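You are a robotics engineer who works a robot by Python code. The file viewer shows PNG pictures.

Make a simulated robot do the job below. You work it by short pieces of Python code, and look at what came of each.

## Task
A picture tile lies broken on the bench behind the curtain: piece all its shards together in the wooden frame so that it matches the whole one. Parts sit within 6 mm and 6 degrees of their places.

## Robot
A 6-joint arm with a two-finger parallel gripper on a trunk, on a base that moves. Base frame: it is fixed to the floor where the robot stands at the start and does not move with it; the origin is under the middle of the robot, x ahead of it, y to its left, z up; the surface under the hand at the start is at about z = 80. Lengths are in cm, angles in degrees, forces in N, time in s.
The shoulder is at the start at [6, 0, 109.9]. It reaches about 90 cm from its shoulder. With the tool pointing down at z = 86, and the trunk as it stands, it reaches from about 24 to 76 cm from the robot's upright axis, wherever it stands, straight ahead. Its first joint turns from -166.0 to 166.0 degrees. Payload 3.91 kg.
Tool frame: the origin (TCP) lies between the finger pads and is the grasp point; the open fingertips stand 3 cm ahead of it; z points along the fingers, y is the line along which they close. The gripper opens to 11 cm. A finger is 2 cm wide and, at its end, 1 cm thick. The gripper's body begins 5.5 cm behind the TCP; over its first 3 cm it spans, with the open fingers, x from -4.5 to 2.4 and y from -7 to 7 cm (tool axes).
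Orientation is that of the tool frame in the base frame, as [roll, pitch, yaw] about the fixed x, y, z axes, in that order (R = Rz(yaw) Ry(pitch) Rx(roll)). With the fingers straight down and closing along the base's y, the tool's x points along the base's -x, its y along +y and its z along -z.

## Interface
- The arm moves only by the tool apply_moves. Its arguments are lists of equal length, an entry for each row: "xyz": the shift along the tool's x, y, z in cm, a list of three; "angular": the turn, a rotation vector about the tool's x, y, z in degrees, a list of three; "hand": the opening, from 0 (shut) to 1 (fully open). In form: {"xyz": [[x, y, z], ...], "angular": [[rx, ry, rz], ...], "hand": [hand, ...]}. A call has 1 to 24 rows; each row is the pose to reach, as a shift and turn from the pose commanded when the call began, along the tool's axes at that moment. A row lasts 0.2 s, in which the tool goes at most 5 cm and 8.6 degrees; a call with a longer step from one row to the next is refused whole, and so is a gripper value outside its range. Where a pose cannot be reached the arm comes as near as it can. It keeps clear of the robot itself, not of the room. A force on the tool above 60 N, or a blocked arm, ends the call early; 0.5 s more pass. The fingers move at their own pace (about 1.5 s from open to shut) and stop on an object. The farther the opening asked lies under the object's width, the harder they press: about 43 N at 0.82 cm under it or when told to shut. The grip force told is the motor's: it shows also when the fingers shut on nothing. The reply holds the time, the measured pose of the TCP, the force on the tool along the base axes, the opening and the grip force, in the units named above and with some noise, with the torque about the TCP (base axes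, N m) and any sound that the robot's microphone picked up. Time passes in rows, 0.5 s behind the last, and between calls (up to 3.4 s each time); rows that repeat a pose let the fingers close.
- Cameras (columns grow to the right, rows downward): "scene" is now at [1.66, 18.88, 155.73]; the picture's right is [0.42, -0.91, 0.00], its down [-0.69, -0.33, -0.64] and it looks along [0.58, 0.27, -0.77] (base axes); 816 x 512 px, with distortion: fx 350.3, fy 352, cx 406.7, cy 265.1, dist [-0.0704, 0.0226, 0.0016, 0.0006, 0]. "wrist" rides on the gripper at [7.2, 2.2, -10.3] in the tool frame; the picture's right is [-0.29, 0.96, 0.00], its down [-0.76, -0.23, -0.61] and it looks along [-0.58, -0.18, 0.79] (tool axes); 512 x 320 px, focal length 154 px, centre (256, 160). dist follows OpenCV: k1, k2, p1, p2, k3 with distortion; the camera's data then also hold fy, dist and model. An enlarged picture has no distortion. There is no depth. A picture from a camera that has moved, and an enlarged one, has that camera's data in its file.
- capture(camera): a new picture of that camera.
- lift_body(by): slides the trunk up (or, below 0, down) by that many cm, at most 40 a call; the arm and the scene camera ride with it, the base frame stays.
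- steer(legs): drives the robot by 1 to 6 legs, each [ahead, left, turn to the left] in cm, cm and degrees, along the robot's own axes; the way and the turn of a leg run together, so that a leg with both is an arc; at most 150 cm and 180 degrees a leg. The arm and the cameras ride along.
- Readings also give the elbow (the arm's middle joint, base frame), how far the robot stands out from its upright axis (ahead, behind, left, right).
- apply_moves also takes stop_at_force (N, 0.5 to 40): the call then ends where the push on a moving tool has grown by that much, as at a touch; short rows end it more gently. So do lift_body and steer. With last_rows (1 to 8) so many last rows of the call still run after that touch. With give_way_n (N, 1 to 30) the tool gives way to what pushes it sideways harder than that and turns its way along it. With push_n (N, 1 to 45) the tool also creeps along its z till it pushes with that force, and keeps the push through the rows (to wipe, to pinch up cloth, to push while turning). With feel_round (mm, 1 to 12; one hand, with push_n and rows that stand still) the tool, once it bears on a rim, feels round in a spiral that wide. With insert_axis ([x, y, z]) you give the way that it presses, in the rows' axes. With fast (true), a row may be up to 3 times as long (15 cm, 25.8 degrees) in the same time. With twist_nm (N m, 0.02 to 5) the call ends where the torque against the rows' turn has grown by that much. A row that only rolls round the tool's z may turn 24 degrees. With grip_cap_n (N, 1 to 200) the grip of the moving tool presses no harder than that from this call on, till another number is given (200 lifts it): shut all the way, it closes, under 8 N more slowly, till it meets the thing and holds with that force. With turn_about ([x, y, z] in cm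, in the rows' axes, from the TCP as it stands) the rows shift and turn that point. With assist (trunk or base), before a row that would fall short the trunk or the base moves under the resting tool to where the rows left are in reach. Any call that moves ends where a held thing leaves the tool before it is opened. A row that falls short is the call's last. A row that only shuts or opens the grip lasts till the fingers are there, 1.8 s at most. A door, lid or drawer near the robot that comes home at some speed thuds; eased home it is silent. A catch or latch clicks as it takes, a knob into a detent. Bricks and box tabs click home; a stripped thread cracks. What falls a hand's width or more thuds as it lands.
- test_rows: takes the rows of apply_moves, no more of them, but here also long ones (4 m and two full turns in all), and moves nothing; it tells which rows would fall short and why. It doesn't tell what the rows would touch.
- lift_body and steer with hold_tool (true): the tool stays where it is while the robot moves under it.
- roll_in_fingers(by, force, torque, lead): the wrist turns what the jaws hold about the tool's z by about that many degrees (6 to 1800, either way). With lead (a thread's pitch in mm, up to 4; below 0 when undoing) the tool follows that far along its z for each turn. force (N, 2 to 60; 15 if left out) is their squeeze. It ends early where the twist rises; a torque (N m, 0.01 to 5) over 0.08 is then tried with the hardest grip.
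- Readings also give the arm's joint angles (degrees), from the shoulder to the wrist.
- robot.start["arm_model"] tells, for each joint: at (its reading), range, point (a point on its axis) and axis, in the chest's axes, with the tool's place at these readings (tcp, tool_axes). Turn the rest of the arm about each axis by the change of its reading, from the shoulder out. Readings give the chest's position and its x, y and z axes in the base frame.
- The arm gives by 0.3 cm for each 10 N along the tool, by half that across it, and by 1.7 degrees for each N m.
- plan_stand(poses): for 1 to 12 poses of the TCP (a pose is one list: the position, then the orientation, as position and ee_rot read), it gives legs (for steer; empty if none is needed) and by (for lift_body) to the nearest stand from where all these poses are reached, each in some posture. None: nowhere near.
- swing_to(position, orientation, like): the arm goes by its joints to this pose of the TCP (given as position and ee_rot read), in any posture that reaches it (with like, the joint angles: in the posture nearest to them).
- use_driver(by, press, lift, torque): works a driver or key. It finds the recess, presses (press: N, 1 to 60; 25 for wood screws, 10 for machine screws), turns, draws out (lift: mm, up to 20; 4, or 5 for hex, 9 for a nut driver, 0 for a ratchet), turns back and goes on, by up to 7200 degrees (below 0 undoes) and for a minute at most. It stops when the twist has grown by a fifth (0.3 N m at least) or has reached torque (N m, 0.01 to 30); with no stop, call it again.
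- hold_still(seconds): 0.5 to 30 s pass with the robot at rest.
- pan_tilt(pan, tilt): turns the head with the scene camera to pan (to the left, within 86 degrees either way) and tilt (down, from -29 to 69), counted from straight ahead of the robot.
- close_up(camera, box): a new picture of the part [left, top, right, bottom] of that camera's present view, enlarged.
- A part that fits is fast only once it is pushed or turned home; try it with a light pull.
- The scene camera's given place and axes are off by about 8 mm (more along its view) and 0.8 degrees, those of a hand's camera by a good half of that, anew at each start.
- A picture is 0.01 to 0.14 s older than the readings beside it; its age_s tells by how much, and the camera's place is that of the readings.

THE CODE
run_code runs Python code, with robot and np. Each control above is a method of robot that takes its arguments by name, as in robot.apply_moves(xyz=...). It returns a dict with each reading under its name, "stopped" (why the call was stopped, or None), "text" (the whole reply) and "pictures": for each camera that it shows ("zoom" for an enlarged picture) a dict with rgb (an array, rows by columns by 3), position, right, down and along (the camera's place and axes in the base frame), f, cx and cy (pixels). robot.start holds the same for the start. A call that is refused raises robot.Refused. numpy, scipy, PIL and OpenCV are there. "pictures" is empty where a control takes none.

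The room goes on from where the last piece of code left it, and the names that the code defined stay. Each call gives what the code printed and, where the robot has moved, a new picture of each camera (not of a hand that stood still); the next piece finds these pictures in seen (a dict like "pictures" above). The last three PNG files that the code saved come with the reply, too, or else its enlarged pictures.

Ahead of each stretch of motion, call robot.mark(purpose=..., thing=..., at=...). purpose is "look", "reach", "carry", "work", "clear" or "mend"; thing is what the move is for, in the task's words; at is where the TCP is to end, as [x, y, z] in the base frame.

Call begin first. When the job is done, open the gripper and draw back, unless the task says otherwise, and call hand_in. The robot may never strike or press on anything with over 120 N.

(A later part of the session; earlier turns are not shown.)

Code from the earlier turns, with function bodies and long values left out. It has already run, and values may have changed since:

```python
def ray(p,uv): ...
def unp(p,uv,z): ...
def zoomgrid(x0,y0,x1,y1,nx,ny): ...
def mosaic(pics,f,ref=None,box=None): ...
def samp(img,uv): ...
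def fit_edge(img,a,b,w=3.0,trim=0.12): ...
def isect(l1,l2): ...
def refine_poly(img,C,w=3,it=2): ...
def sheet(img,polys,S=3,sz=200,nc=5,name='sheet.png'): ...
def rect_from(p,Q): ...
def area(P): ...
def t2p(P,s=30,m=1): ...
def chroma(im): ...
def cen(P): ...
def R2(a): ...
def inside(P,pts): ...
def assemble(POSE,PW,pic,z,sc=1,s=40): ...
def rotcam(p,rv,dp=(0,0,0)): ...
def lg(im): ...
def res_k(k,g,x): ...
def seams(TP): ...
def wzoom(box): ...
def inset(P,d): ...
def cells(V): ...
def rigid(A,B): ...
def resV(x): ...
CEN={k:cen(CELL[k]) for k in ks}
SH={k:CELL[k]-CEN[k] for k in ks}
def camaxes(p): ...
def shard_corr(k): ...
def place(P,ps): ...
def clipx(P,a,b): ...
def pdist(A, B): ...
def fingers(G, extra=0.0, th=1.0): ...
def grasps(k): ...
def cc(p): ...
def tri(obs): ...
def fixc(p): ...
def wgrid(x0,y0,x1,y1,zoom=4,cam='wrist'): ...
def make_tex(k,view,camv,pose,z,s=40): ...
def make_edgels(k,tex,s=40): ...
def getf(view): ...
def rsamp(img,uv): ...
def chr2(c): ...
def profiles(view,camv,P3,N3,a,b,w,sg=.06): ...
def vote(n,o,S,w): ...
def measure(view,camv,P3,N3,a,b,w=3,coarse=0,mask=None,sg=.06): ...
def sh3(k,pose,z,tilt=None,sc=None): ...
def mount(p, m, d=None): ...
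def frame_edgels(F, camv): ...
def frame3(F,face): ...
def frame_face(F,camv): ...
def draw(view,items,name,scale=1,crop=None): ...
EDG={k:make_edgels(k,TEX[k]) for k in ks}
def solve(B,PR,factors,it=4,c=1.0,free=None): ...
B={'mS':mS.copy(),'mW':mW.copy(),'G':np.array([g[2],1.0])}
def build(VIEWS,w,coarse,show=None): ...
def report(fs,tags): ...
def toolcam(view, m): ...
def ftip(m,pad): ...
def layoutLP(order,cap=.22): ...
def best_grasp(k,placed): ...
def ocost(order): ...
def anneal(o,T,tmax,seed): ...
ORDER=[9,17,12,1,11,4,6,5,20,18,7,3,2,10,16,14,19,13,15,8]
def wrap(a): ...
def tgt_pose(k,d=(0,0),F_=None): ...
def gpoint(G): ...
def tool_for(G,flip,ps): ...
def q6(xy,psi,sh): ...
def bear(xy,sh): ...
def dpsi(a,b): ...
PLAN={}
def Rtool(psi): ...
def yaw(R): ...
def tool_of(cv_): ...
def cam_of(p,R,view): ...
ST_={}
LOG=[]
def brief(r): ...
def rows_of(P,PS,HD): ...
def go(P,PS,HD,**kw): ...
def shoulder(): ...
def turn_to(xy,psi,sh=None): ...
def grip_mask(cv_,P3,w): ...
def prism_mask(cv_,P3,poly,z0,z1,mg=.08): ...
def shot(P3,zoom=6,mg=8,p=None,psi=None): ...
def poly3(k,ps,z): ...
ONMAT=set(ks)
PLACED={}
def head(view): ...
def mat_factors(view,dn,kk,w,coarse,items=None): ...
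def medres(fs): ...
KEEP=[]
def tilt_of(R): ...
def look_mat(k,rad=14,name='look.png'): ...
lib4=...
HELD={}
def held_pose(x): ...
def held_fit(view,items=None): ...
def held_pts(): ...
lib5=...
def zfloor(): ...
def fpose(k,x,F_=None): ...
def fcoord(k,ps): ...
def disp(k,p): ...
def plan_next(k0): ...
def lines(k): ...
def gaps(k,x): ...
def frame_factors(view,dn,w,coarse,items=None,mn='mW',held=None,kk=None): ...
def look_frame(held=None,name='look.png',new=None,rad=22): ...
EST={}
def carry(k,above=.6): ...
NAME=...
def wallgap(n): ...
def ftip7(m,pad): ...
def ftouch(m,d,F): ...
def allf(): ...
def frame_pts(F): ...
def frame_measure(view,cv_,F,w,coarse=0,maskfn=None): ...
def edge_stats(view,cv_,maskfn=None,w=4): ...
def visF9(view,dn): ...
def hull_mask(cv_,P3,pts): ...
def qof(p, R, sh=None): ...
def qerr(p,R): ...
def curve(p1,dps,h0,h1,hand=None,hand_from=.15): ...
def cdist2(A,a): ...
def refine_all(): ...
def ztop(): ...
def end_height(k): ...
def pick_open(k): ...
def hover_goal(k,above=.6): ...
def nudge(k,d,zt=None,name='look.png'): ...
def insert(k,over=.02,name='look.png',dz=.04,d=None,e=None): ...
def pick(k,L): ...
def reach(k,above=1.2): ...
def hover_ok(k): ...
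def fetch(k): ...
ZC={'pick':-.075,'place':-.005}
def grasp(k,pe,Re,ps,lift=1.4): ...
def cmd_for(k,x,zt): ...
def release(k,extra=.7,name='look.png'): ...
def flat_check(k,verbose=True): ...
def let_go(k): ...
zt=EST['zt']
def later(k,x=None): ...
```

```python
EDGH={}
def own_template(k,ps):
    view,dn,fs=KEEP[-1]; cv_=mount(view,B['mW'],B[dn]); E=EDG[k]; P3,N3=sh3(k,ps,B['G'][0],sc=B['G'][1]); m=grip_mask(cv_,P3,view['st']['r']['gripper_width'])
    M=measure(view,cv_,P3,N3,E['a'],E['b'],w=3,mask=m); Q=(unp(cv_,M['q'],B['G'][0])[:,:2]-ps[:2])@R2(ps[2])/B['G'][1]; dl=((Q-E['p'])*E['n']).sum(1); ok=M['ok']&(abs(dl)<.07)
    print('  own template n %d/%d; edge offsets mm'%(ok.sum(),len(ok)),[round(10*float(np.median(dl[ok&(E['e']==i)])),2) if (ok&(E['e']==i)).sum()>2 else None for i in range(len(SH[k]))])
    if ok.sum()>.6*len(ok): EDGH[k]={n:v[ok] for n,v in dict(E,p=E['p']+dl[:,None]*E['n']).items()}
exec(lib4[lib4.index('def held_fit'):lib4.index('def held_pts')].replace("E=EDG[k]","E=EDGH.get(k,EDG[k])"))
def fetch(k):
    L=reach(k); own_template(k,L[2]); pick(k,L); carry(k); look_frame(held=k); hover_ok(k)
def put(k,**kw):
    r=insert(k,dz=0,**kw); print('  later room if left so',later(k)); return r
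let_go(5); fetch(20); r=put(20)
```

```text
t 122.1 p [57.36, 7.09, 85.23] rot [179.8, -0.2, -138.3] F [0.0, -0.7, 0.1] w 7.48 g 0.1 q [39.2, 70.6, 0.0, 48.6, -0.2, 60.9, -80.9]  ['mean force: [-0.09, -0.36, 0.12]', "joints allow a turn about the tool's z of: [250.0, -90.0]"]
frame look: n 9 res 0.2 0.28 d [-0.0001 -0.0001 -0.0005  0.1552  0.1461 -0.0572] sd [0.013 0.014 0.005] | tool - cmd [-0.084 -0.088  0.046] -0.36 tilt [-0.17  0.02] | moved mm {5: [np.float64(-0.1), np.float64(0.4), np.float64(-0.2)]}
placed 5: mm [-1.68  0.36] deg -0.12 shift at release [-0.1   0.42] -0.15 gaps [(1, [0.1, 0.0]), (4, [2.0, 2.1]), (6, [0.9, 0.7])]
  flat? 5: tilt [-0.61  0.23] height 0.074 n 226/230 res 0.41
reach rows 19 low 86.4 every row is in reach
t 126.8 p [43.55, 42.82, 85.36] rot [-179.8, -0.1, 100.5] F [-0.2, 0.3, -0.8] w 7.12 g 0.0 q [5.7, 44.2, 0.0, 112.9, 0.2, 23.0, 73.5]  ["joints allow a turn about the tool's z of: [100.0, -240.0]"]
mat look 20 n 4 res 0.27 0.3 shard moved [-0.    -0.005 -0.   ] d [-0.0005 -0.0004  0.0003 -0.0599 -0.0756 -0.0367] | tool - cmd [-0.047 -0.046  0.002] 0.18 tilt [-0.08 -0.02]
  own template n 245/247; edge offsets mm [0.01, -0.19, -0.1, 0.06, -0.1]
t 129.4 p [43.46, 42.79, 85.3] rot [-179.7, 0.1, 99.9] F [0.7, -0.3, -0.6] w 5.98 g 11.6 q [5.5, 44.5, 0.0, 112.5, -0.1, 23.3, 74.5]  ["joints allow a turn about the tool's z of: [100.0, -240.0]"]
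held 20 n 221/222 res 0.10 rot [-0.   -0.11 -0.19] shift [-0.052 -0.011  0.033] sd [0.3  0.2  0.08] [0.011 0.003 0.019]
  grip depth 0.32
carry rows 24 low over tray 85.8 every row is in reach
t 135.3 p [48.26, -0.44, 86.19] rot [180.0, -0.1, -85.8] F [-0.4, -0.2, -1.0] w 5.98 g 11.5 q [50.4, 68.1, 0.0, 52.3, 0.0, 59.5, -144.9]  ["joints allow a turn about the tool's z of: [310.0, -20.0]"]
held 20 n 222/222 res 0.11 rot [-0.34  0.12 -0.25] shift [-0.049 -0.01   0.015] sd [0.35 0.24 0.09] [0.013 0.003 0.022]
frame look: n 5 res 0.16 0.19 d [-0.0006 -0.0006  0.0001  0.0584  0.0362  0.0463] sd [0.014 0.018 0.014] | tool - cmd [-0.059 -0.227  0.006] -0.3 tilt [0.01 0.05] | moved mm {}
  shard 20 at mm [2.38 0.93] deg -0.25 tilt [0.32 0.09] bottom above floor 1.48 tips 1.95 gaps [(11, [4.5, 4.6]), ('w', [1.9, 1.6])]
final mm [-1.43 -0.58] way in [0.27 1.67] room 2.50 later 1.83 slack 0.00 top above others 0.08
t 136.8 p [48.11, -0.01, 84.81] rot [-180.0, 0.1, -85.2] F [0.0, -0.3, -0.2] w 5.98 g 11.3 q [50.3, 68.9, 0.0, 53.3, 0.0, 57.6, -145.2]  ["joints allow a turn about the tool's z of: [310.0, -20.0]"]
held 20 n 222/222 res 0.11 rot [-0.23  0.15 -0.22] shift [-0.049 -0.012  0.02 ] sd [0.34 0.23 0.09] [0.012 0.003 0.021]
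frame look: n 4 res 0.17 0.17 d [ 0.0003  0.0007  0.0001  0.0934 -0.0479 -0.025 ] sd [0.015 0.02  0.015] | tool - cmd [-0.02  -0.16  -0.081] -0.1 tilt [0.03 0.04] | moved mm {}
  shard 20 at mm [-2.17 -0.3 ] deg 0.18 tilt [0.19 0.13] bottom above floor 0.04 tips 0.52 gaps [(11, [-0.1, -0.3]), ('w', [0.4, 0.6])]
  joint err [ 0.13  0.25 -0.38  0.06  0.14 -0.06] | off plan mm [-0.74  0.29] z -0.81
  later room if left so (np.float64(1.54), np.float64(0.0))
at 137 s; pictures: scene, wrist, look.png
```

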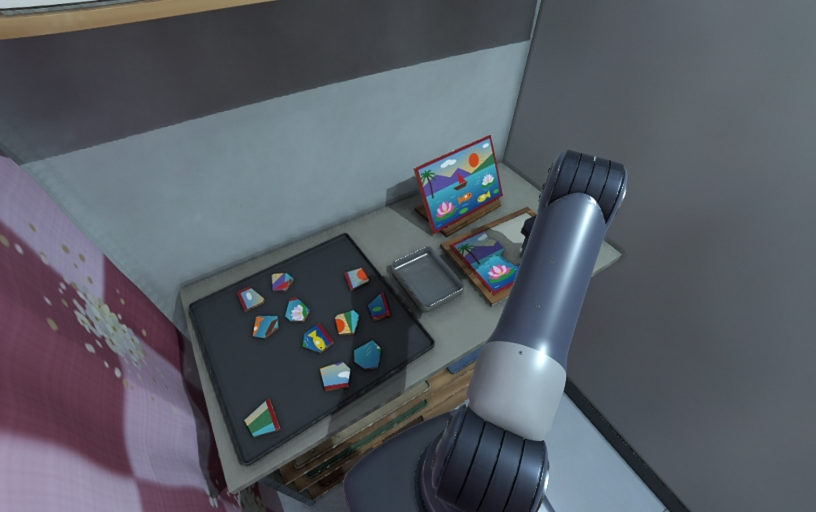

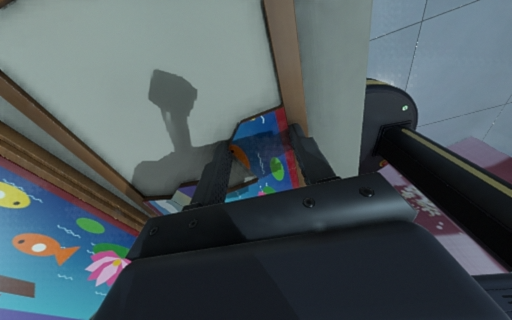

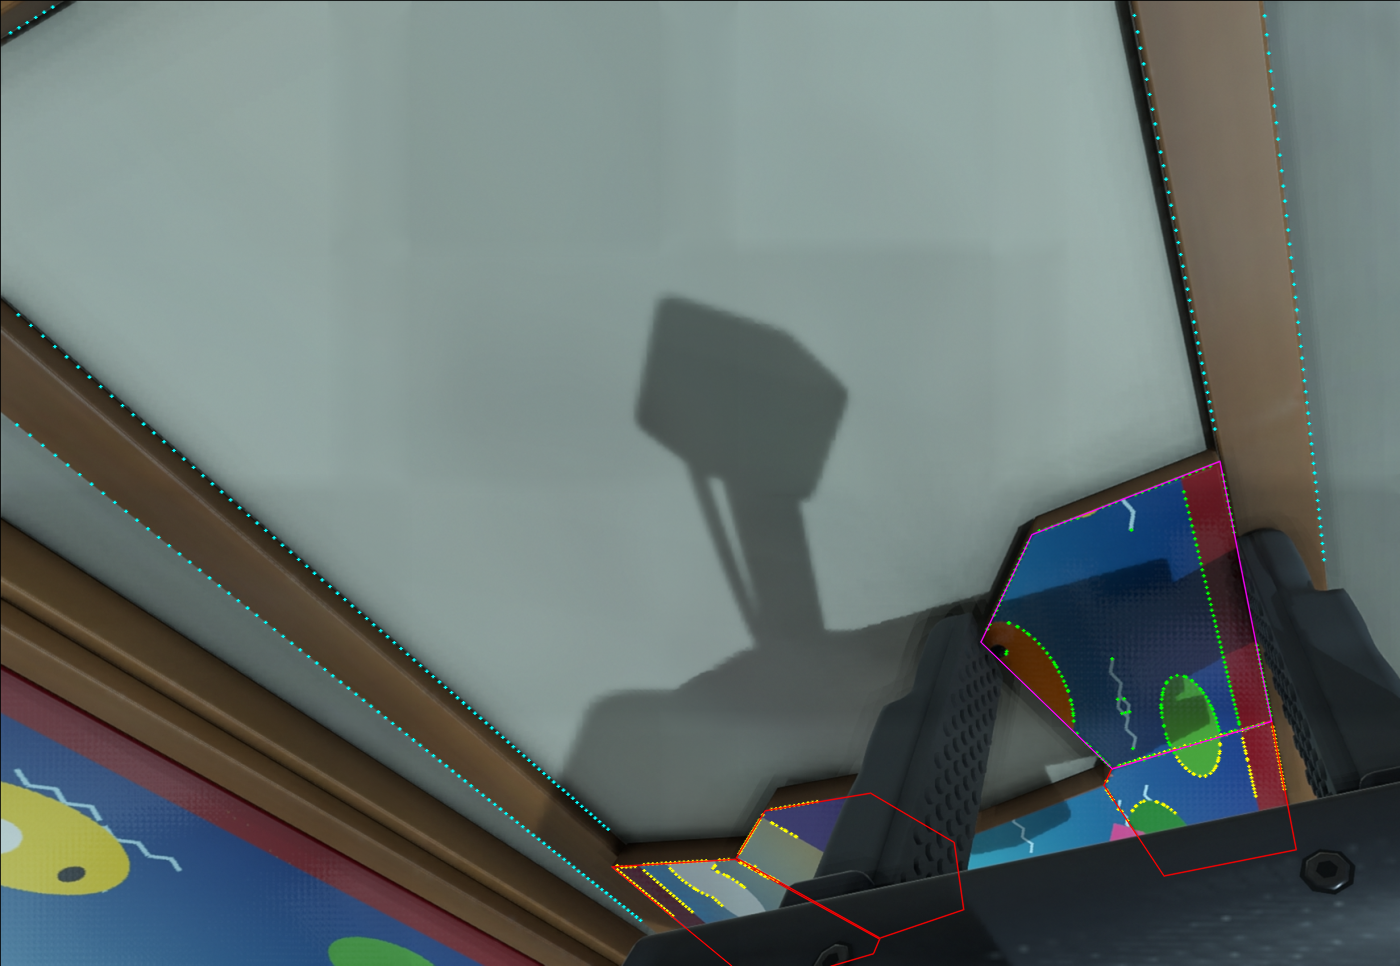

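```python
exec(lib5[lib5.index('def plan_next'):lib5.index('def lines')].replace("[(-.7,.7)]*2","[(-1.5,1.5)]*2"))
def cellpoly(k,x): return place(SH[k],np.r_[CEN[k]+x[:2],x[2] if len(x)>2 else 0])
def true_room(k,e):
    P=cellpoly(k,e); o=[pdist(P,cellpoly(j,B['f%d'%j])) for j in PLACED]
    return min(o+[wallgap(np.array([1,0]))+15-abs(P[:,0]).max(),wallgap(np.array([0,1]))+10-abs(P[:,1]).max()])
def put(k,**kw):
    d,e=plan_next(k)[:2]; tr=true_room(k,e); print('  true room at way in %.2f mm'%(10*tr)); assert tr>.16
    r=insert(k,dz=0,**kw); print('  later room if left so',later(k)); return r
let_go(20); fetch(18); r=put(18)
```

```text
t 137.4 p [48.06, -0.04, 84.82] rot [-180.0, 0.1, -85.2] F [-0.7, -1.4, 0.5] w 6.66 g 0.1 q [50.3, 68.9, 0.0, 53.3, 0.0, 57.7, -145.3]  ['mean force: [0.07, 0.04, -0.62]', "joints allow a turn about the tool's z of: [310.0, -20.0]"]
frame look: n 5 res 0.17 0.22 d [ 0.0001  0.0007  0.0003  0.0814 -0.0404 -0.0184] sd [0.014 0.02  0.014] | tool - cmd [-0.077 -0.186 -0.061] -0.1 tilt [0.   0.08] | moved mm {}
placed 20: mm [-2.18 -0.41] deg 0.16 shift at release [-0.01 -0.12] -0.02 gaps [(11, [-0.1, -0.3]), ('w', [0.3, 0.5])]
  flat? 20: tilt [-0.57  0.41] height 0.000 n 246/247 res 0.26
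reach rows 17 low 87.3 every row is in reach
t 141.8 p [40.51, 57.44, 85.62] rot [-179.9, -0.1, -104.7] F [-0.3, -0.1, 0.1] w 6.87 g 0.0 q [-20.8, 43.5, 0.0, 114.9, -0.2, 21.7, -54.5]  ["joints allow a turn about the tool's z of: [220.0, -120.0]"]
mat look 18 n 4 res 0.28 0.22 shard moved [ 0.002 -0.     0.001] d [-0.0002 -0.0003  0.0007 -0.159   0.2025 -0.0046] | tool - cmd [ 0.032 -0.121  0.07 ] 0.17 tilt [-0.01  0.01]
  own template n 241/241; edge offsets mm [0.06, -0.01, 0.03, 0.03, 0.24]
t 144.5 p [40.42, 57.62, 85.33] rot [179.9, -0.1, -105.1] F [-0.2, -0.2, -0.8] w 5.75 g 11.4 q [-21.0, 43.8, 0.0, 114.7, -0.1, 21.5, -53.9]  ["joints allow a turn about the tool's z of: [220.0, -120.0]"]
held 18 n 214/214 res 0.08 rot [ 0.02 -0.26 -0.4 ] shift [0.079 0.001 0.018] sd [0.24 0.2  0.09] [0.013 0.004 0.02 ]
  grip depth 0.33
carry rows 24 low over tray 87.1 every row is in reach
t 150.2 p [61.8, 3.18, 86.01] rot [-179.9, -0.1, 94.6] F [0.1, -0.3, -0.1] w 5.75 g 11.4 q [39.6, 81.3, 0.0, 23.9, 0.1, 74.9, 45.7]  ["joints allow a turn about the tool's z of: [120.0, -210.0]"]
held 18 n 212/213 res 0.17 rot [ 0.15 -0.12 -0.4 ] shift [0.073 0.002 0.039] sd [0.31 0.23 0.11] [0.017 0.005 0.026]
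frame look: n 10 res 0.13 0.31 d [ 0.0001 -0.001  -0.0006 -0.0364 -0.038  -0.0965] sd [0.013 0.014 0.012] | tool - cmd [-0.036 -0.187 -0.02 ] 0.14 tilt [-0.07  0.04] | moved mm {12: [np.float64(0.2), np.float64(0.1), np.float64(-0.0)], 1: [np.float64(0.0), np.float64(0.4), np.float64(0.1)]}
  shard 18 at mm [ 4.09 -2.18] deg 0.13 tilt [0.21 0.09] bottom above floor 1.41 tips 1.91 gaps [(5, [3.9, 3.8]), (6, [7.2, 7.3]), ('w', [3.0, 3.1])]
  true room at way in 2.50 mm
final mm [-1.79 -0.  ] way in [ 2.08 -1.67] room 2.50 later 1.87 slack 0.00 top above others 0.44
t 151.6 p [62.01, 3.81, 85.09] rot [-179.9, -0.1, 94.0] F [0.1, -1.5, -1.8] w 5.75 g 11.5 q [39.0, 81.4, 0.0, 25.3, 0.0, 73.3, 46.8]  ["joints allow a turn about the tool's z of: [120.0, -220.0]"]
held 18 n 210/213 res 0.10 rot [ 0.04 -0.04 -0.4 ] shift [0.086 0.003 0.027] sd [0.29 0.24 0.11] [0.015 0.005 0.024]
frame look: n 10 res 0.16 0.3 d [ 0.0006  0.0003  0.0013 -0.0118 -0.1053  0.0283] sd [0.012 0.015 0.012] | tool - cmd [-0.037 -0.112 -0.038] -0.25 tilt [-0.1 -0. ] | moved mm {5: [np.float64(0.0), np.float64(-0.2), np.float64(-0.0)]}
  shard 18 at mm [-2.83  0.04] deg -0.38 tilt [0.14 0.05] bottom above floor 0.46 tips 0.95 gaps [(5, [-0.3, -0.2]), (6, [-0.0, 0.3]), ('w', [0.9, 0.6])]
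  joint err [ 0.07  0.22 -0.39 -0.07  0.26  0.19] | off plan mm [-1.03  0.04] z -0.20
  later room if left so (np.float64(1.86), np.float64(0.0))
at 152 s; pictures: scene, wrist, look.png
```

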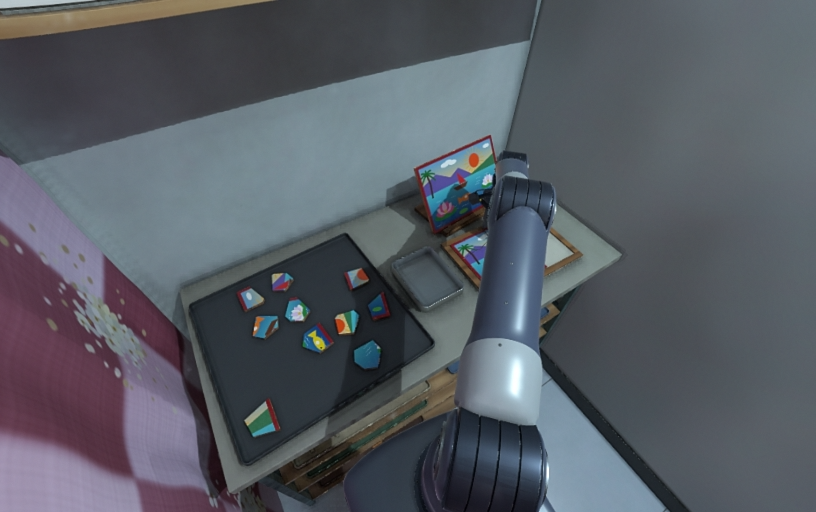

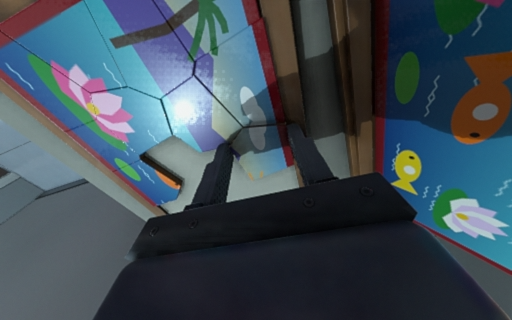

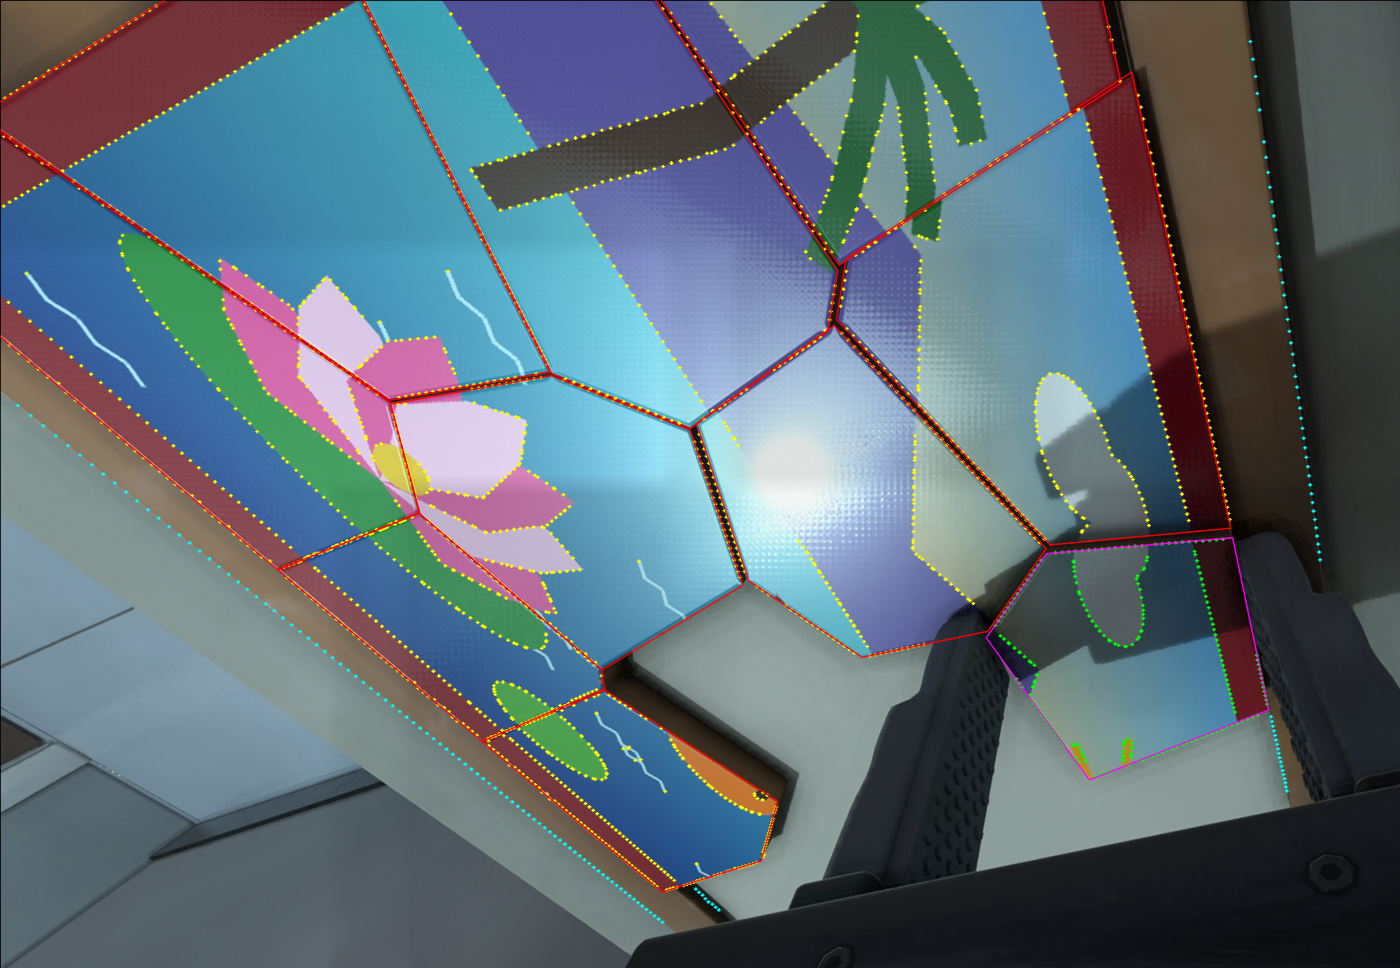

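```python
let_go(18); fetch(7); r=put(7)
```

```text
t 152.1 p [61.98, 3.9, 85.18] rot [-179.9, -0.1, 94.0] F [0.1, 0.6, 0.0] w 6.46 g 0.0 q [38.9, 81.4, 0.0, 25.3, 0.0, 73.4, 46.9]  ['mean force: [-0.01, -0.47, -0.3]', "joints allow a turn about the tool's z of: [120.0, -220.0]"]
frame look: n 11 res 0.16 0.3 d [ 0.0004 -0.0002  0.0001 -0.013  -0.1557  0.0504] sd [0.011 0.014 0.011] | tool - cmd [ 0.029  0.003 -0.032] -0.19 tilt [-0.16 -0.02] | moved mm {}
placed 18: mm [-2.68  0.08] deg -0.45 shift at release [0.14 0.04] -0.07 gaps [(5, [-0.2, 0.0]), (6, [0.1, 0.5]), ('w', [0.9, 0.6])]
  flat? 18: tilt [ 0.18 -0.38] height -0.006 n 238/241 res 0.19
reach rows 19 low 87.3 every row is in reach
t 157.1 p [60.11, 70.8, 85.43] rot [-179.8, 0.1, 115.9] F [-0.1, 0.3, 0.6] w 7.28 g 0.0 q [-26.5, 63.2, 0.0, 64.6, -0.1, 52.2, 90.6]  ["joints allow a turn about the tool's z of: [80.0, -260.0]"]
mat look 7 n 4 res 0.15 0.2 shard moved [0.003 0.002 0.   ] d [ 0.0002 -0.0011 -0.0002 -0.1286 -0.123   0.0531] | tool - cmd [-0.039 -0.122 -0.033] -0.16 tilt [-0.05 -0.16]
  own template n 209/218; edge offsets mm [0.0, -0.07, 0.04, -0.04, None, 0.08]
t 159.7 p [60.26, 70.98, 85.3] rot [-179.7, 0.0, 115.9] F [0.4, 0.9, -0.5] w 6.16 g 11.5 q [-26.5, 63.6, 0.0, 64.1, 0.0, 52.4, 90.5]  ["joints allow a turn about the tool's z of: [80.0, -260.0]"]
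held 7 n 189/198 res 0.04 rot [-0.1  -0.12 -0.34] shift [-0.057  0.019  0.031] sd [0.21 0.3  0.11] [0.015 0.006 0.026]
  grip depth 0.32
carry rows 20 low over tray 87.3 every row is in reach
t 164.6 p [53.16, 1.54, 86.15] rot [179.7, 0.0, -112.8] F [0.4, 1.3, -0.7] w 6.16 g 11.4 q [45.8, 70.7, 0.0, 46.6, -0.1, 62.9, -113.0]  ["joints allow a turn about the tool's z of: [280.0, -60.0]"]
held 7 n 175/198 res 0.11 rot [-0.02 -0.19 -0.36] shift [-0.074  0.017  0.041] sd [0.24 0.35 0.13] [0.017 0.007 0.03 ]
frame look: n 7 res 0.13 0.2 d [-0.0011 -0.0002 -0.0007  0.1483  0.1201 -0.011 ] sd [0.012 0.014 0.009] | tool - cmd [ 0.092 -0.138 -0.025] -0.28 tilt [-0.18  0.16] | moved mm {18: [np.float64(0.2), np.float64(0.0), np.float64(-0.0)]}
  shard 7 at mm [16.23  8.03] deg -0.26 tilt [ 0.13 -0.34] bottom above floor 1.41 tips 1.92 gaps [(4, [19.2, 19.4]), (5, [1.9, 1.9]), (11, [17.8, 17.8]), (20, [2.7, 2.4])]
  true room at way in 2.08 mm
final mm [-1.47 -0.59] way in [14.99  7.18] room 2.08 later 1.86 slack 0.00 top above others 0.44
t 166.3 p [51.98, 3.28, 85.15] rot [180.0, 0.0, -112.5] F [0.4, -2.8, -0.7] w 6.16 g 11.3 q [45.4, 68.5, 0.0, 53.4, 0.0, 58.0, -113.0]  ["joints allow a turn about the tool's z of: [280.0, -60.0]"]
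held 7 n 171/198 res 0.09 rot [-0.1  -0.05 -0.35] shift [-0.065  0.021  0.025] sd [0.23 0.35 0.12] [0.017 0.007 0.03 ]
frame look: n 7 res 0.14 0.22 d [-0.0003 -0.0003  0.0016  0.1346  0.0297 -0.0048] sd [0.013 0.014 0.01 ] | tool - cmd [-0.008 -0.086 -0.023] -0.17 tilt [0.1  0.04] | moved mm {11: [np.float64(-0.0), np.float64(-0.2), np.float64(0.1)]}
  shard 7 at mm [-2.13 -1.57] deg 0.10 tilt [-0.03 -0.12] bottom above floor 0.48 tips 0.97 gaps [(4, [-0.4, -0.5]), (5, [2.1, 2.0]), (11, [-0.4, -0.4]), (20, [-0.2, -0.1])]
  joint err [ 0.1   0.08 -0.13  0.12  0.    0.01] | off plan mm [-0.66 -0.98] z 0.01
  later room if left so (np.float64(2.04), np.float64(0.0))
at 166 s; pictures: scene, wrist, look.png
```

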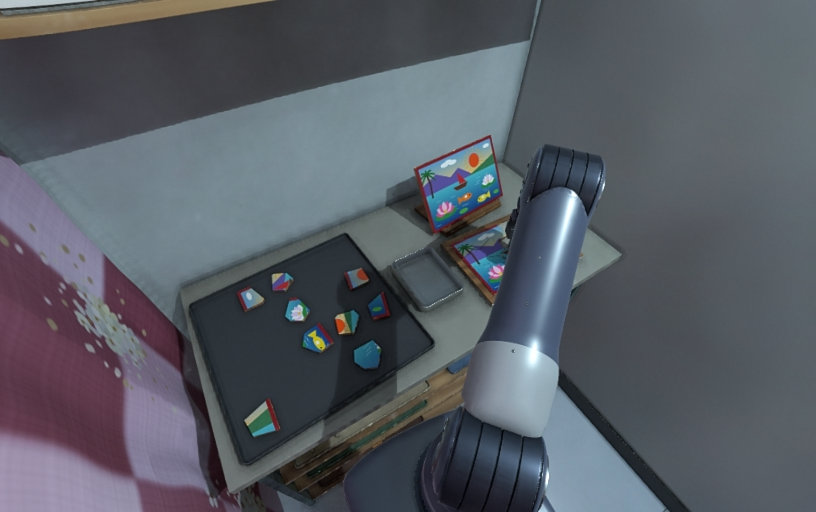

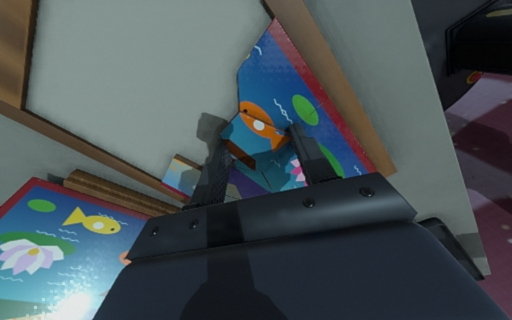

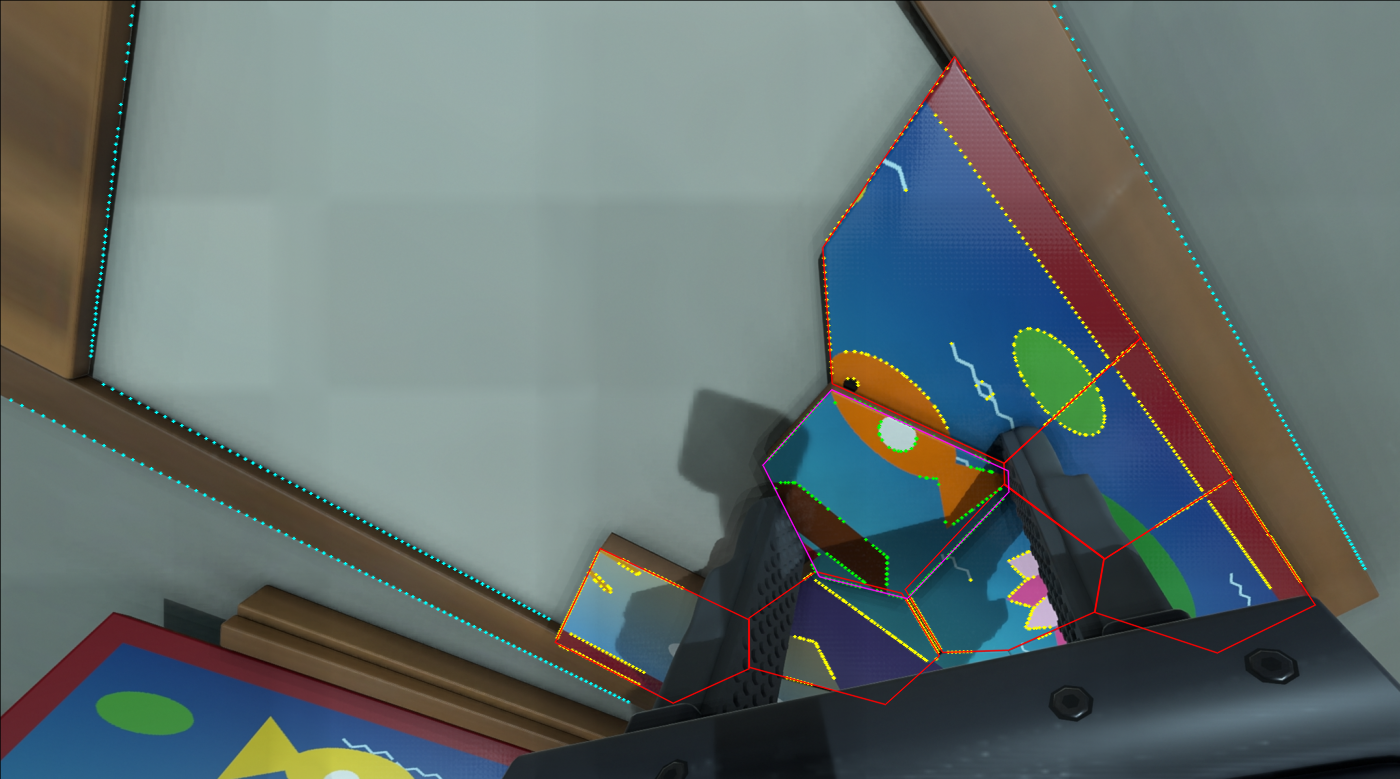

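```python
let_go(7); fetch(3); r=put(3,over=0.0)
```

```text
t 166.9 p [51.96, 3.27, 85.17] rot [180.0, 0.0, -112.4] F [0.1, -0.3, 0.2] w 6.83 g 0.1 q [45.4, 68.5, 0.0, 53.4, 0.0, 58.1, -113.1]  ['mean force: [0.18, -0.24, -0.2]', "joints allow a turn about the tool's z of: [280.0, -60.0]"]
frame look: n 8 res 0.12 0.21 d [-0.0007 -0.0005  0.0016  0.1224  0.0339 -0.002 ] sd [0.013 0.014 0.01 ] | tool - cmd [-0.038 -0.088 -0.001] -0.16 tilt [0.06 0.06] | moved mm {7: [np.float64(0.3), np.float64(0.2), np.float64(0.1)]}
placed 7: mm [-1.83 -1.4 ] deg 0.22 shift at release [0.3  0.17] 0.12 gaps [(4, [0.0, -0.1]), (5, [2.1, 2.0]), (11, [-0.1, -0.0]), (20, [-0.2, -0.0])]
  flat? 7: tilt [ 0.29 -0.2 ] height -0.027 n 182/218 res 0.27
reach rows 18 low 87.4 every row is in reach
t 171.5 p [71.13, 63.7, 85.41] rot [180.0, -0.2, -113.0] F [0.5, -0.6, 0.1] w 6.53 g 0.1 q [-16.2, 74.0, 0.0, 40.6, -0.1, 65.4, -50.9]  ["joints allow a turn about the tool's z of: [220.0, -120.0]"]
mat look 3 n 2 res 0.32 0.25 shard moved [-0.    -0.001 -0.002] d [ 0.0002 -0.0003  0.0007  0.0322  0.1903 -0.025 ] | tool - cmd [ 0.002 -0.062 -0.007] -0.19 tilt [-0.09  0.  ]
  own template n 265/269; edge offsets mm [-0.11, 0.1, -0.03, -0.03, 0.03, 0.09]
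t 174.1 p [71.1, 63.63, 85.35] rot [179.7, 0.1, -113.0] F [-0.4, -0.8, -0.6] w 5.45 g 11.3 q [-16.1, 74.1, 0.0, 40.6, 0.2, 65.3, -51.1]  ["joints allow a turn about the tool's z of: [220.0, -120.0]"]
held 3 n 236/237 res 0.08 rot [ 0.12 -0.38 -0.06] shift [-0.012  0.001  0.027] sd [0.26 0.25 0.14] [0.014 0.005 0.024]
  grip depth 0.32
carry rows 19 low over tray 87.2 every row is in reach
t 179.0 p [56.54, 0.79, 85.98] rot [-179.8, -0.4, -179.8] F [0.1, 0.7, -0.2] w 5.45 g 11.2 q [44.1, 75.9, 0.0, 35.4, -0.3, 68.8, -44.3]  ["joints allow a turn about the tool's z of: [210.0, -120.0]"]
held 3 n 223/237 res 0.10 rot [ 0.22 -0.35 -0.09] shift [-0.012 -0.001  0.036] sd [0.32 0.29 0.16] [0.016 0.006 0.028]
frame look: n 11 res 0.16 0.29 d [ 0.0006 -0.0003  0.0003  0.1308 -0.1194  0.091 ] sd [0.01  0.014 0.004] | tool - cmd [-0.087  0.041  0.008] -0.19 tilt [-0.22 -0.1 ] | moved mm {}
  shard 3 at mm [ 1.56 -2.24] deg -0.16 tilt [-0.14  0.32] bottom above floor 1.45 tips 1.95 gaps [(5, [4.3, 4.3]), (7, [1.7, 1.4]), (18, [3.6, 3.9])]
  true room at way in 2.50 mm
final mm [-2.36 -1.07] way in [ 1.87 -1.19] room 2.50 later 1.98 slack 0.00 top above others 0.44
t 180.5 p [56.62, 1.02, 85.12] rot [-179.8, -0.3, -179.8] F [-0.8, 0.3, -0.3] w 5.45 g 11.2 q [43.9, 76.6, 0.0, 35.6, -0.3, 67.9, -44.1]  ["joints allow a turn about the tool's z of: [210.0, -120.0]"]
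held 3 n 221/236 res 0.07 rot [ 0.09 -0.39 -0.1 ] shift [-0.011  0.001  0.032] sd [0.29 0.29 0.16] [0.016 0.006 0.027]
frame look: n 11 res 0.11 0.28 d [-0.0006  0.0005  0.001   0.1077 -0.0555  0.0159] sd [0.009 0.014 0.004] | tool - cmd [-0.054 -0.142  0.06 ] -0.36 tilt [-0.17 -0.15] | moved mm {}
  shard 3 at mm [-0.48 -0.9 ] deg -0.16 tilt [-0.22  0.24] bottom above floor 0.55 tips 1.05 gaps [(5, [2.2, 2.3]), (7, [1.9, 1.6]), (18, [2.0, 2.3])]
  joint err [ 0.05  0.07 -0.27 -0.24  0.22  0.4 ] | off plan mm [1.88 0.18] z 0.69
  later room if left so (np.float64(1.37), np.float64(0.0))
at 180 s; pictures: scene, wrist, look.png
```

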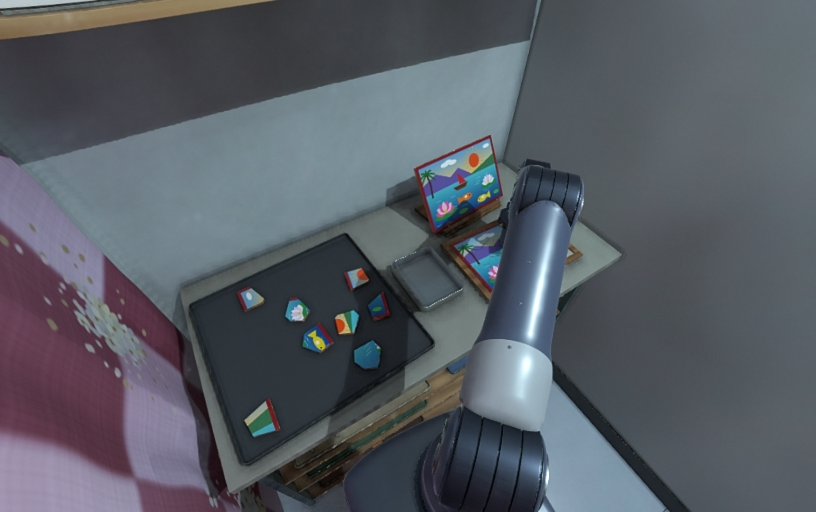

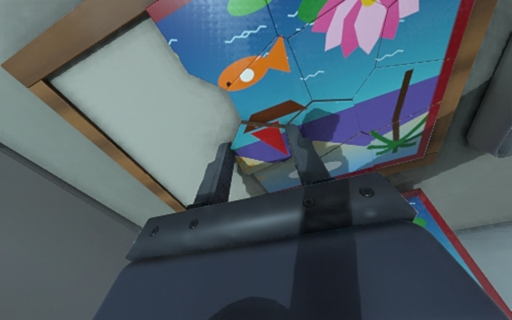

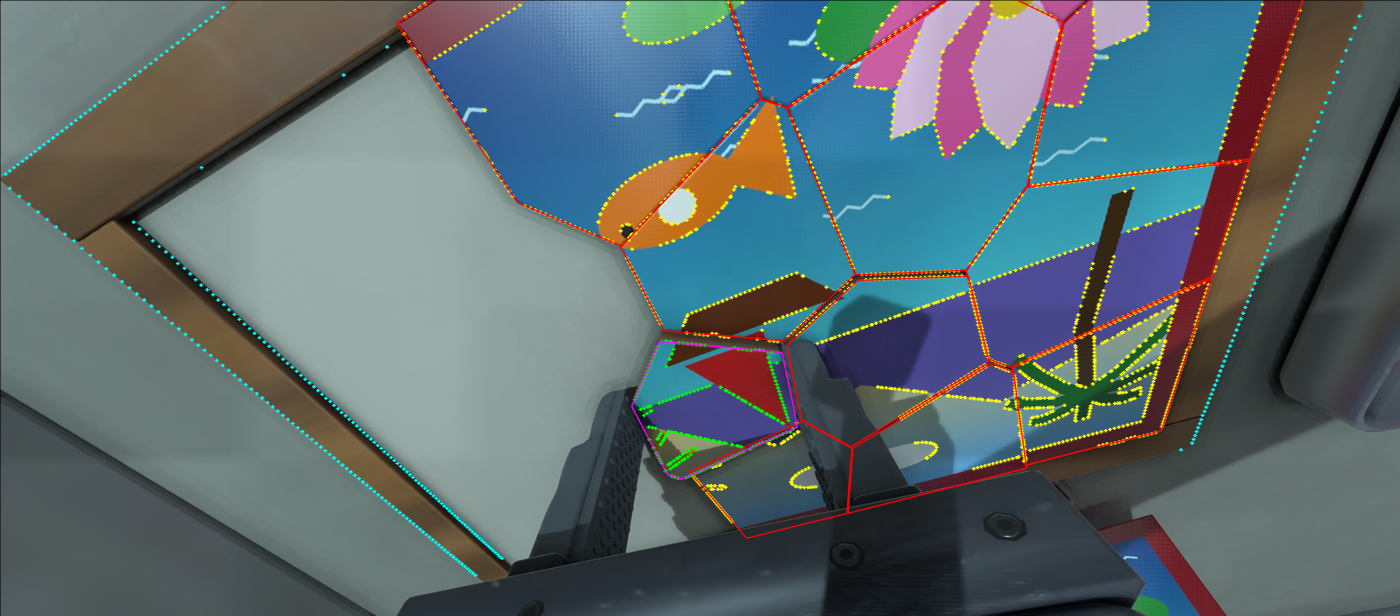

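```python
ZC['place']=None; zt=EST['zt']; r=nudge(3,[-.25,-.11],zt=zt); print(later(3))
```

```text
t 181.2 p [56.64, 1.16, 85.14] rot [-179.9, -0.3, -179.3] F [0.5, -1.5, 0.1] w 5.45 g 11.2 q [43.7, 76.4, 0.0, 36.1, -0.3, 67.5, -44.4]  ["joints allow a turn about the tool's z of: [210.0, -120.0]"]
held 3 n 222/237 res 0.06 rot [ 0.1  -0.43 -0.09] shift [-0.014 -0.001  0.037] sd [0.29 0.29 0.16] [0.015 0.006 0.027]
frame look: n 11 res 0.11 0.29 d [-0.0003  0.0013 -0.001   0.0075 -0.0084  0.0008] sd [0.009 0.013 0.004] | tool - cmd [-0.026 -0.129  0.007] -0.03 tilt [-0.22 -0.13] | moved mm {}
  shard 3 at mm [-2.63 -0.8 ] deg 0.32 tilt [-0.22  0.23] bottom above floor 0.43 tips 0.93 gaps [(5, [-0.1, 0.2]), (7, [0.9, 0.9]), (18, [1.3, 2.1])]
  joint err [ 0.02  0.17 -0.39 -0.26  0.28  0.11] | off plan mm [-0.13  0.3 ] z -0.58
(np.float64(1.98), np.float64(0.0))
at 181 s; pictures: scene, wrist, look.png
```

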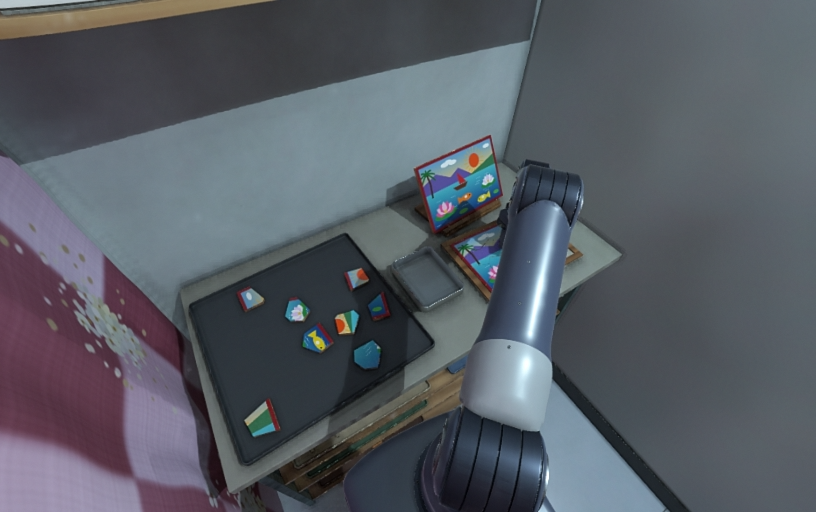

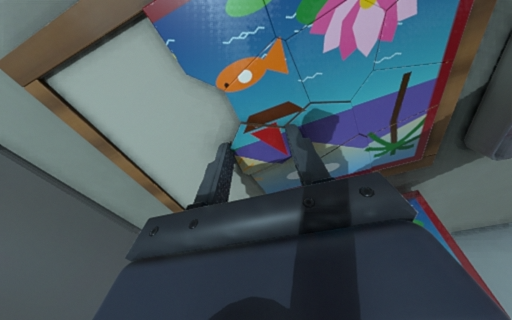

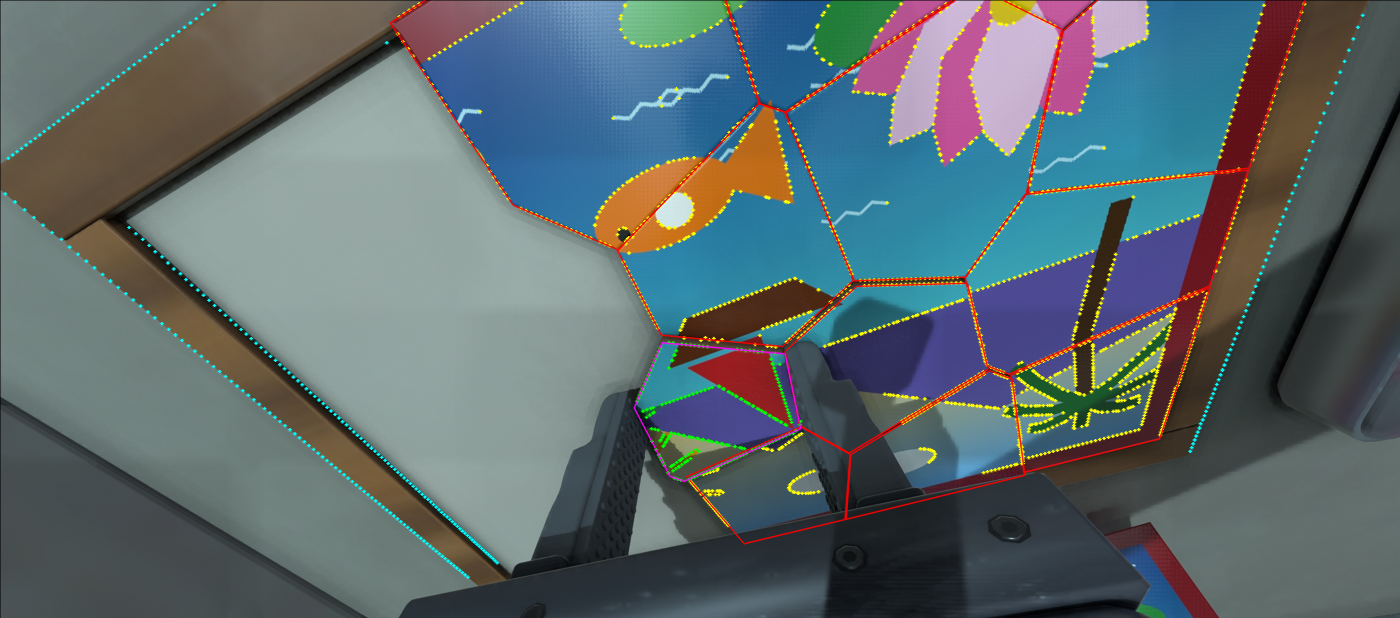

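```python
let_go(3)
L=reach(2); own_template(2,L[2]); grasp(2,*L,lift=4.5); v=shot(held_pts()); items=[]; held_fit(v,items); draw(v,items,'held.png'); print('  grip depth %.2f'%(3-HELD['t'][2])); HELD['R1'],HELD['t1']=HELD['R'],HELD['t']
SHB=np.array([10.75,31.05])
for k in ORDER[12:]:
    a=tool_for(PLAN[k]['G'],PLAN[k]['flip'],B['p%d'%k])[0]; b=tool_for(PLAN[k]['G'],PLAN[k]['flip'],tgt_pose(k))[0]; print(k,np.linalg.norm(a-SHB).round(1),np.linalg.norm(b-SHB).round(1),end=' | ')
```

```text
t 181.7 p [56.59, 1.14, 85.15] rot [-179.9, -0.3, -179.3] F [-0.7, -0.1, -0.1] w 6.13 g 0.1 q [43.8, 76.5, 0.0, 36.1, -0.3, 67.6, -44.4]  ['mean force: [0.04, -0.09, 0.0]', "joints allow a turn about the tool's z of: [210.0, -120.0]"]
frame look: n 12 res 0.11 0.29 d [-0.0004  0.0014 -0.0011 -0.0005 -0.0053 -0.0046] sd [0.009 0.013 0.004] | tool - cmd [-0.076 -0.143  0.003] -0.05 tilt [-0.28 -0.1 ] | moved mm {3: [np.float64(0.1), np.float64(-0.9), np.float64(-0.5)]}
placed 3: mm [-2.57 -1.71] deg -0.19 shift at release [ 0.06 -0.92] -0.51 gaps [(5, [0.2, 0.3]), (7, [0.5, 0.0]), (18, [2.5, 2.8])]
  flat? 3: tilt [ 0.11 -0.38] height 0.002 n 252/269 res 0.24
reach rows 20 low 87.3 every row is in reach
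t 186.8 p [69.84, 72.33, 85.51] rot [179.9, -0.1, -81.1] F [0.3, 0.2, 0.2] w 7.59 g 0.1 q [-23.7, 77.5, 0.0, 33.2, 0.0, 69.3, -75.3]  ["joints allow a turn about the tool's z of: [240.0, -90.0]"]
mat look 2 n 2 res 0.23 0.25 shard moved [-0.001  0.     0.001] d [-0.      0.0003 -0.0005  0.027   0.2168 -0.019 ] | tool - cmd [-0.012  0.03  -0.079] -0.29 tilt [-0.07  0.05]
  own template n 268/285; edge offsets mm [-0.02, None, 0.04, 0.08, 0.19]
t 189.5 p [70.0, 72.13, 88.49] rot [179.8, -0.2, -80.6] F [0.8, 0.4, -0.9] w 6.53 g 11.8 q [-23.5, 74.7, 0.0, 33.5, 0.0, 72.0, -76.0]  ["joints allow a turn about the tool's z of: [240.0, -90.0]"]
held 2 n 245/249 res 0.11 rot [ 0.06  0.05 -0.16] shift [-0.027 -0.001  0.005] sd [0.29 0.23 0.18] [0.015 0.006 0.024]
  grip depth 0.35
2 72.1 66.1 | 10 54.0 61.5 | 16 53.3 64.4 | 14 46.3 58.9 | 19 36.7 54.2 | 13 50.0 53.4 | 15 43.6 57.6 | 8 59.6 59.5 |
at 189 s; pictures: scene, wrist, held.png
```

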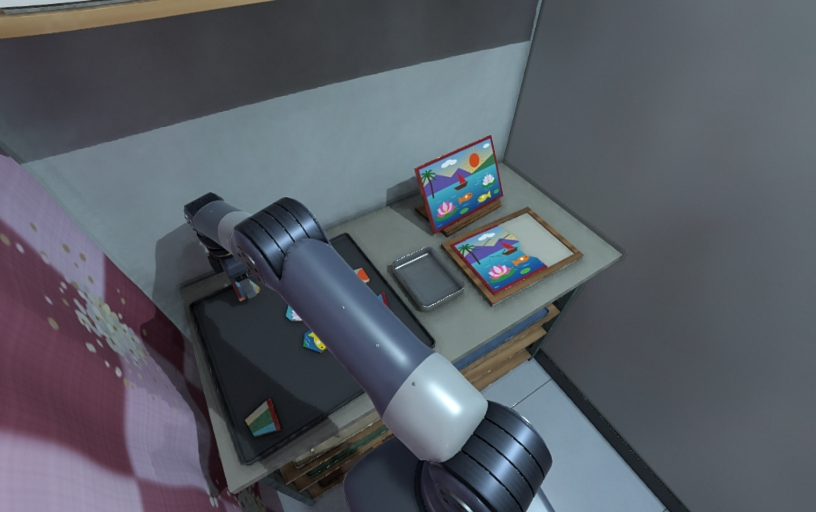

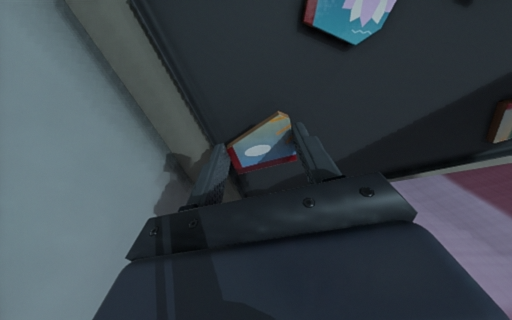

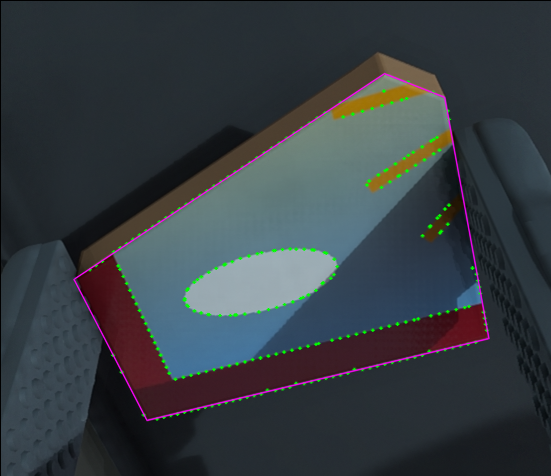

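```python
ch0=np.mean([l[0]['r']['chest position'][:2] for l in LOG[-30:]],0); h0=np.mean([np.arctan2(l[0]['r']['chest axes'][0][1],l[0]['r']['chest axes'][0][0]) for l in LOG[-30:]])
ONMAT.discard(2)
robot.mark(purpose='carry',thing=NAME[2],at=np.r_[tool_for(PLAN[2]['G'],PLAN[2]['flip'],tgt_pose(2))[0],84.8].round(1).tolist())
r=robot.steer(legs=[[0.6,-15.5,0]]); brief(r); print(r['chest position'],r['chest axes'][0],r['robot x, y, heading'],ch0,h0); assert not r['stopped']
ch1=np.array(r['chest position'][:2]); h1=np.arctan2(r['chest axes'][0][1],r['chest axes'][0][0])
ST_['p']=np.r_[ch1+R2(h1-h0)@(ST_['p'][:2]-ch0),ST_['p'][2]]; ST_['psi']+=h1-h0; ST_['r']=r
pe,Re,_=look_mat(8,rad=19)
```

```text
t 191.2 p [70.6, 56.71, 88.43] rot [179.8, -0.2, -80.5] F [0.4, 0.1, -0.7] w 6.53 g 12.1 q [-23.5, 74.8, 0.0, 33.3, 0.0, 72.1, -76.0]  
[4.65, 30.8, 109.94] [1.0, -0.0015, -0.0013] [4.36, 31.01, -0.1] [ 4.09866667 45.99366667] -0.0015999986336021033
mat look 8 n 4 res 0.29 0.12 shard moved [-0.006 -0.005  0.001] d [-0.0005 -0.0003 -0.0011 -0.0107  0.219  -0.0298] | tool - cmd [ 0.185 -0.256 -0.062] -0.02 tilt [-0.28  0.03]
at 191 s; pictures: scene, wrist, look.png
```

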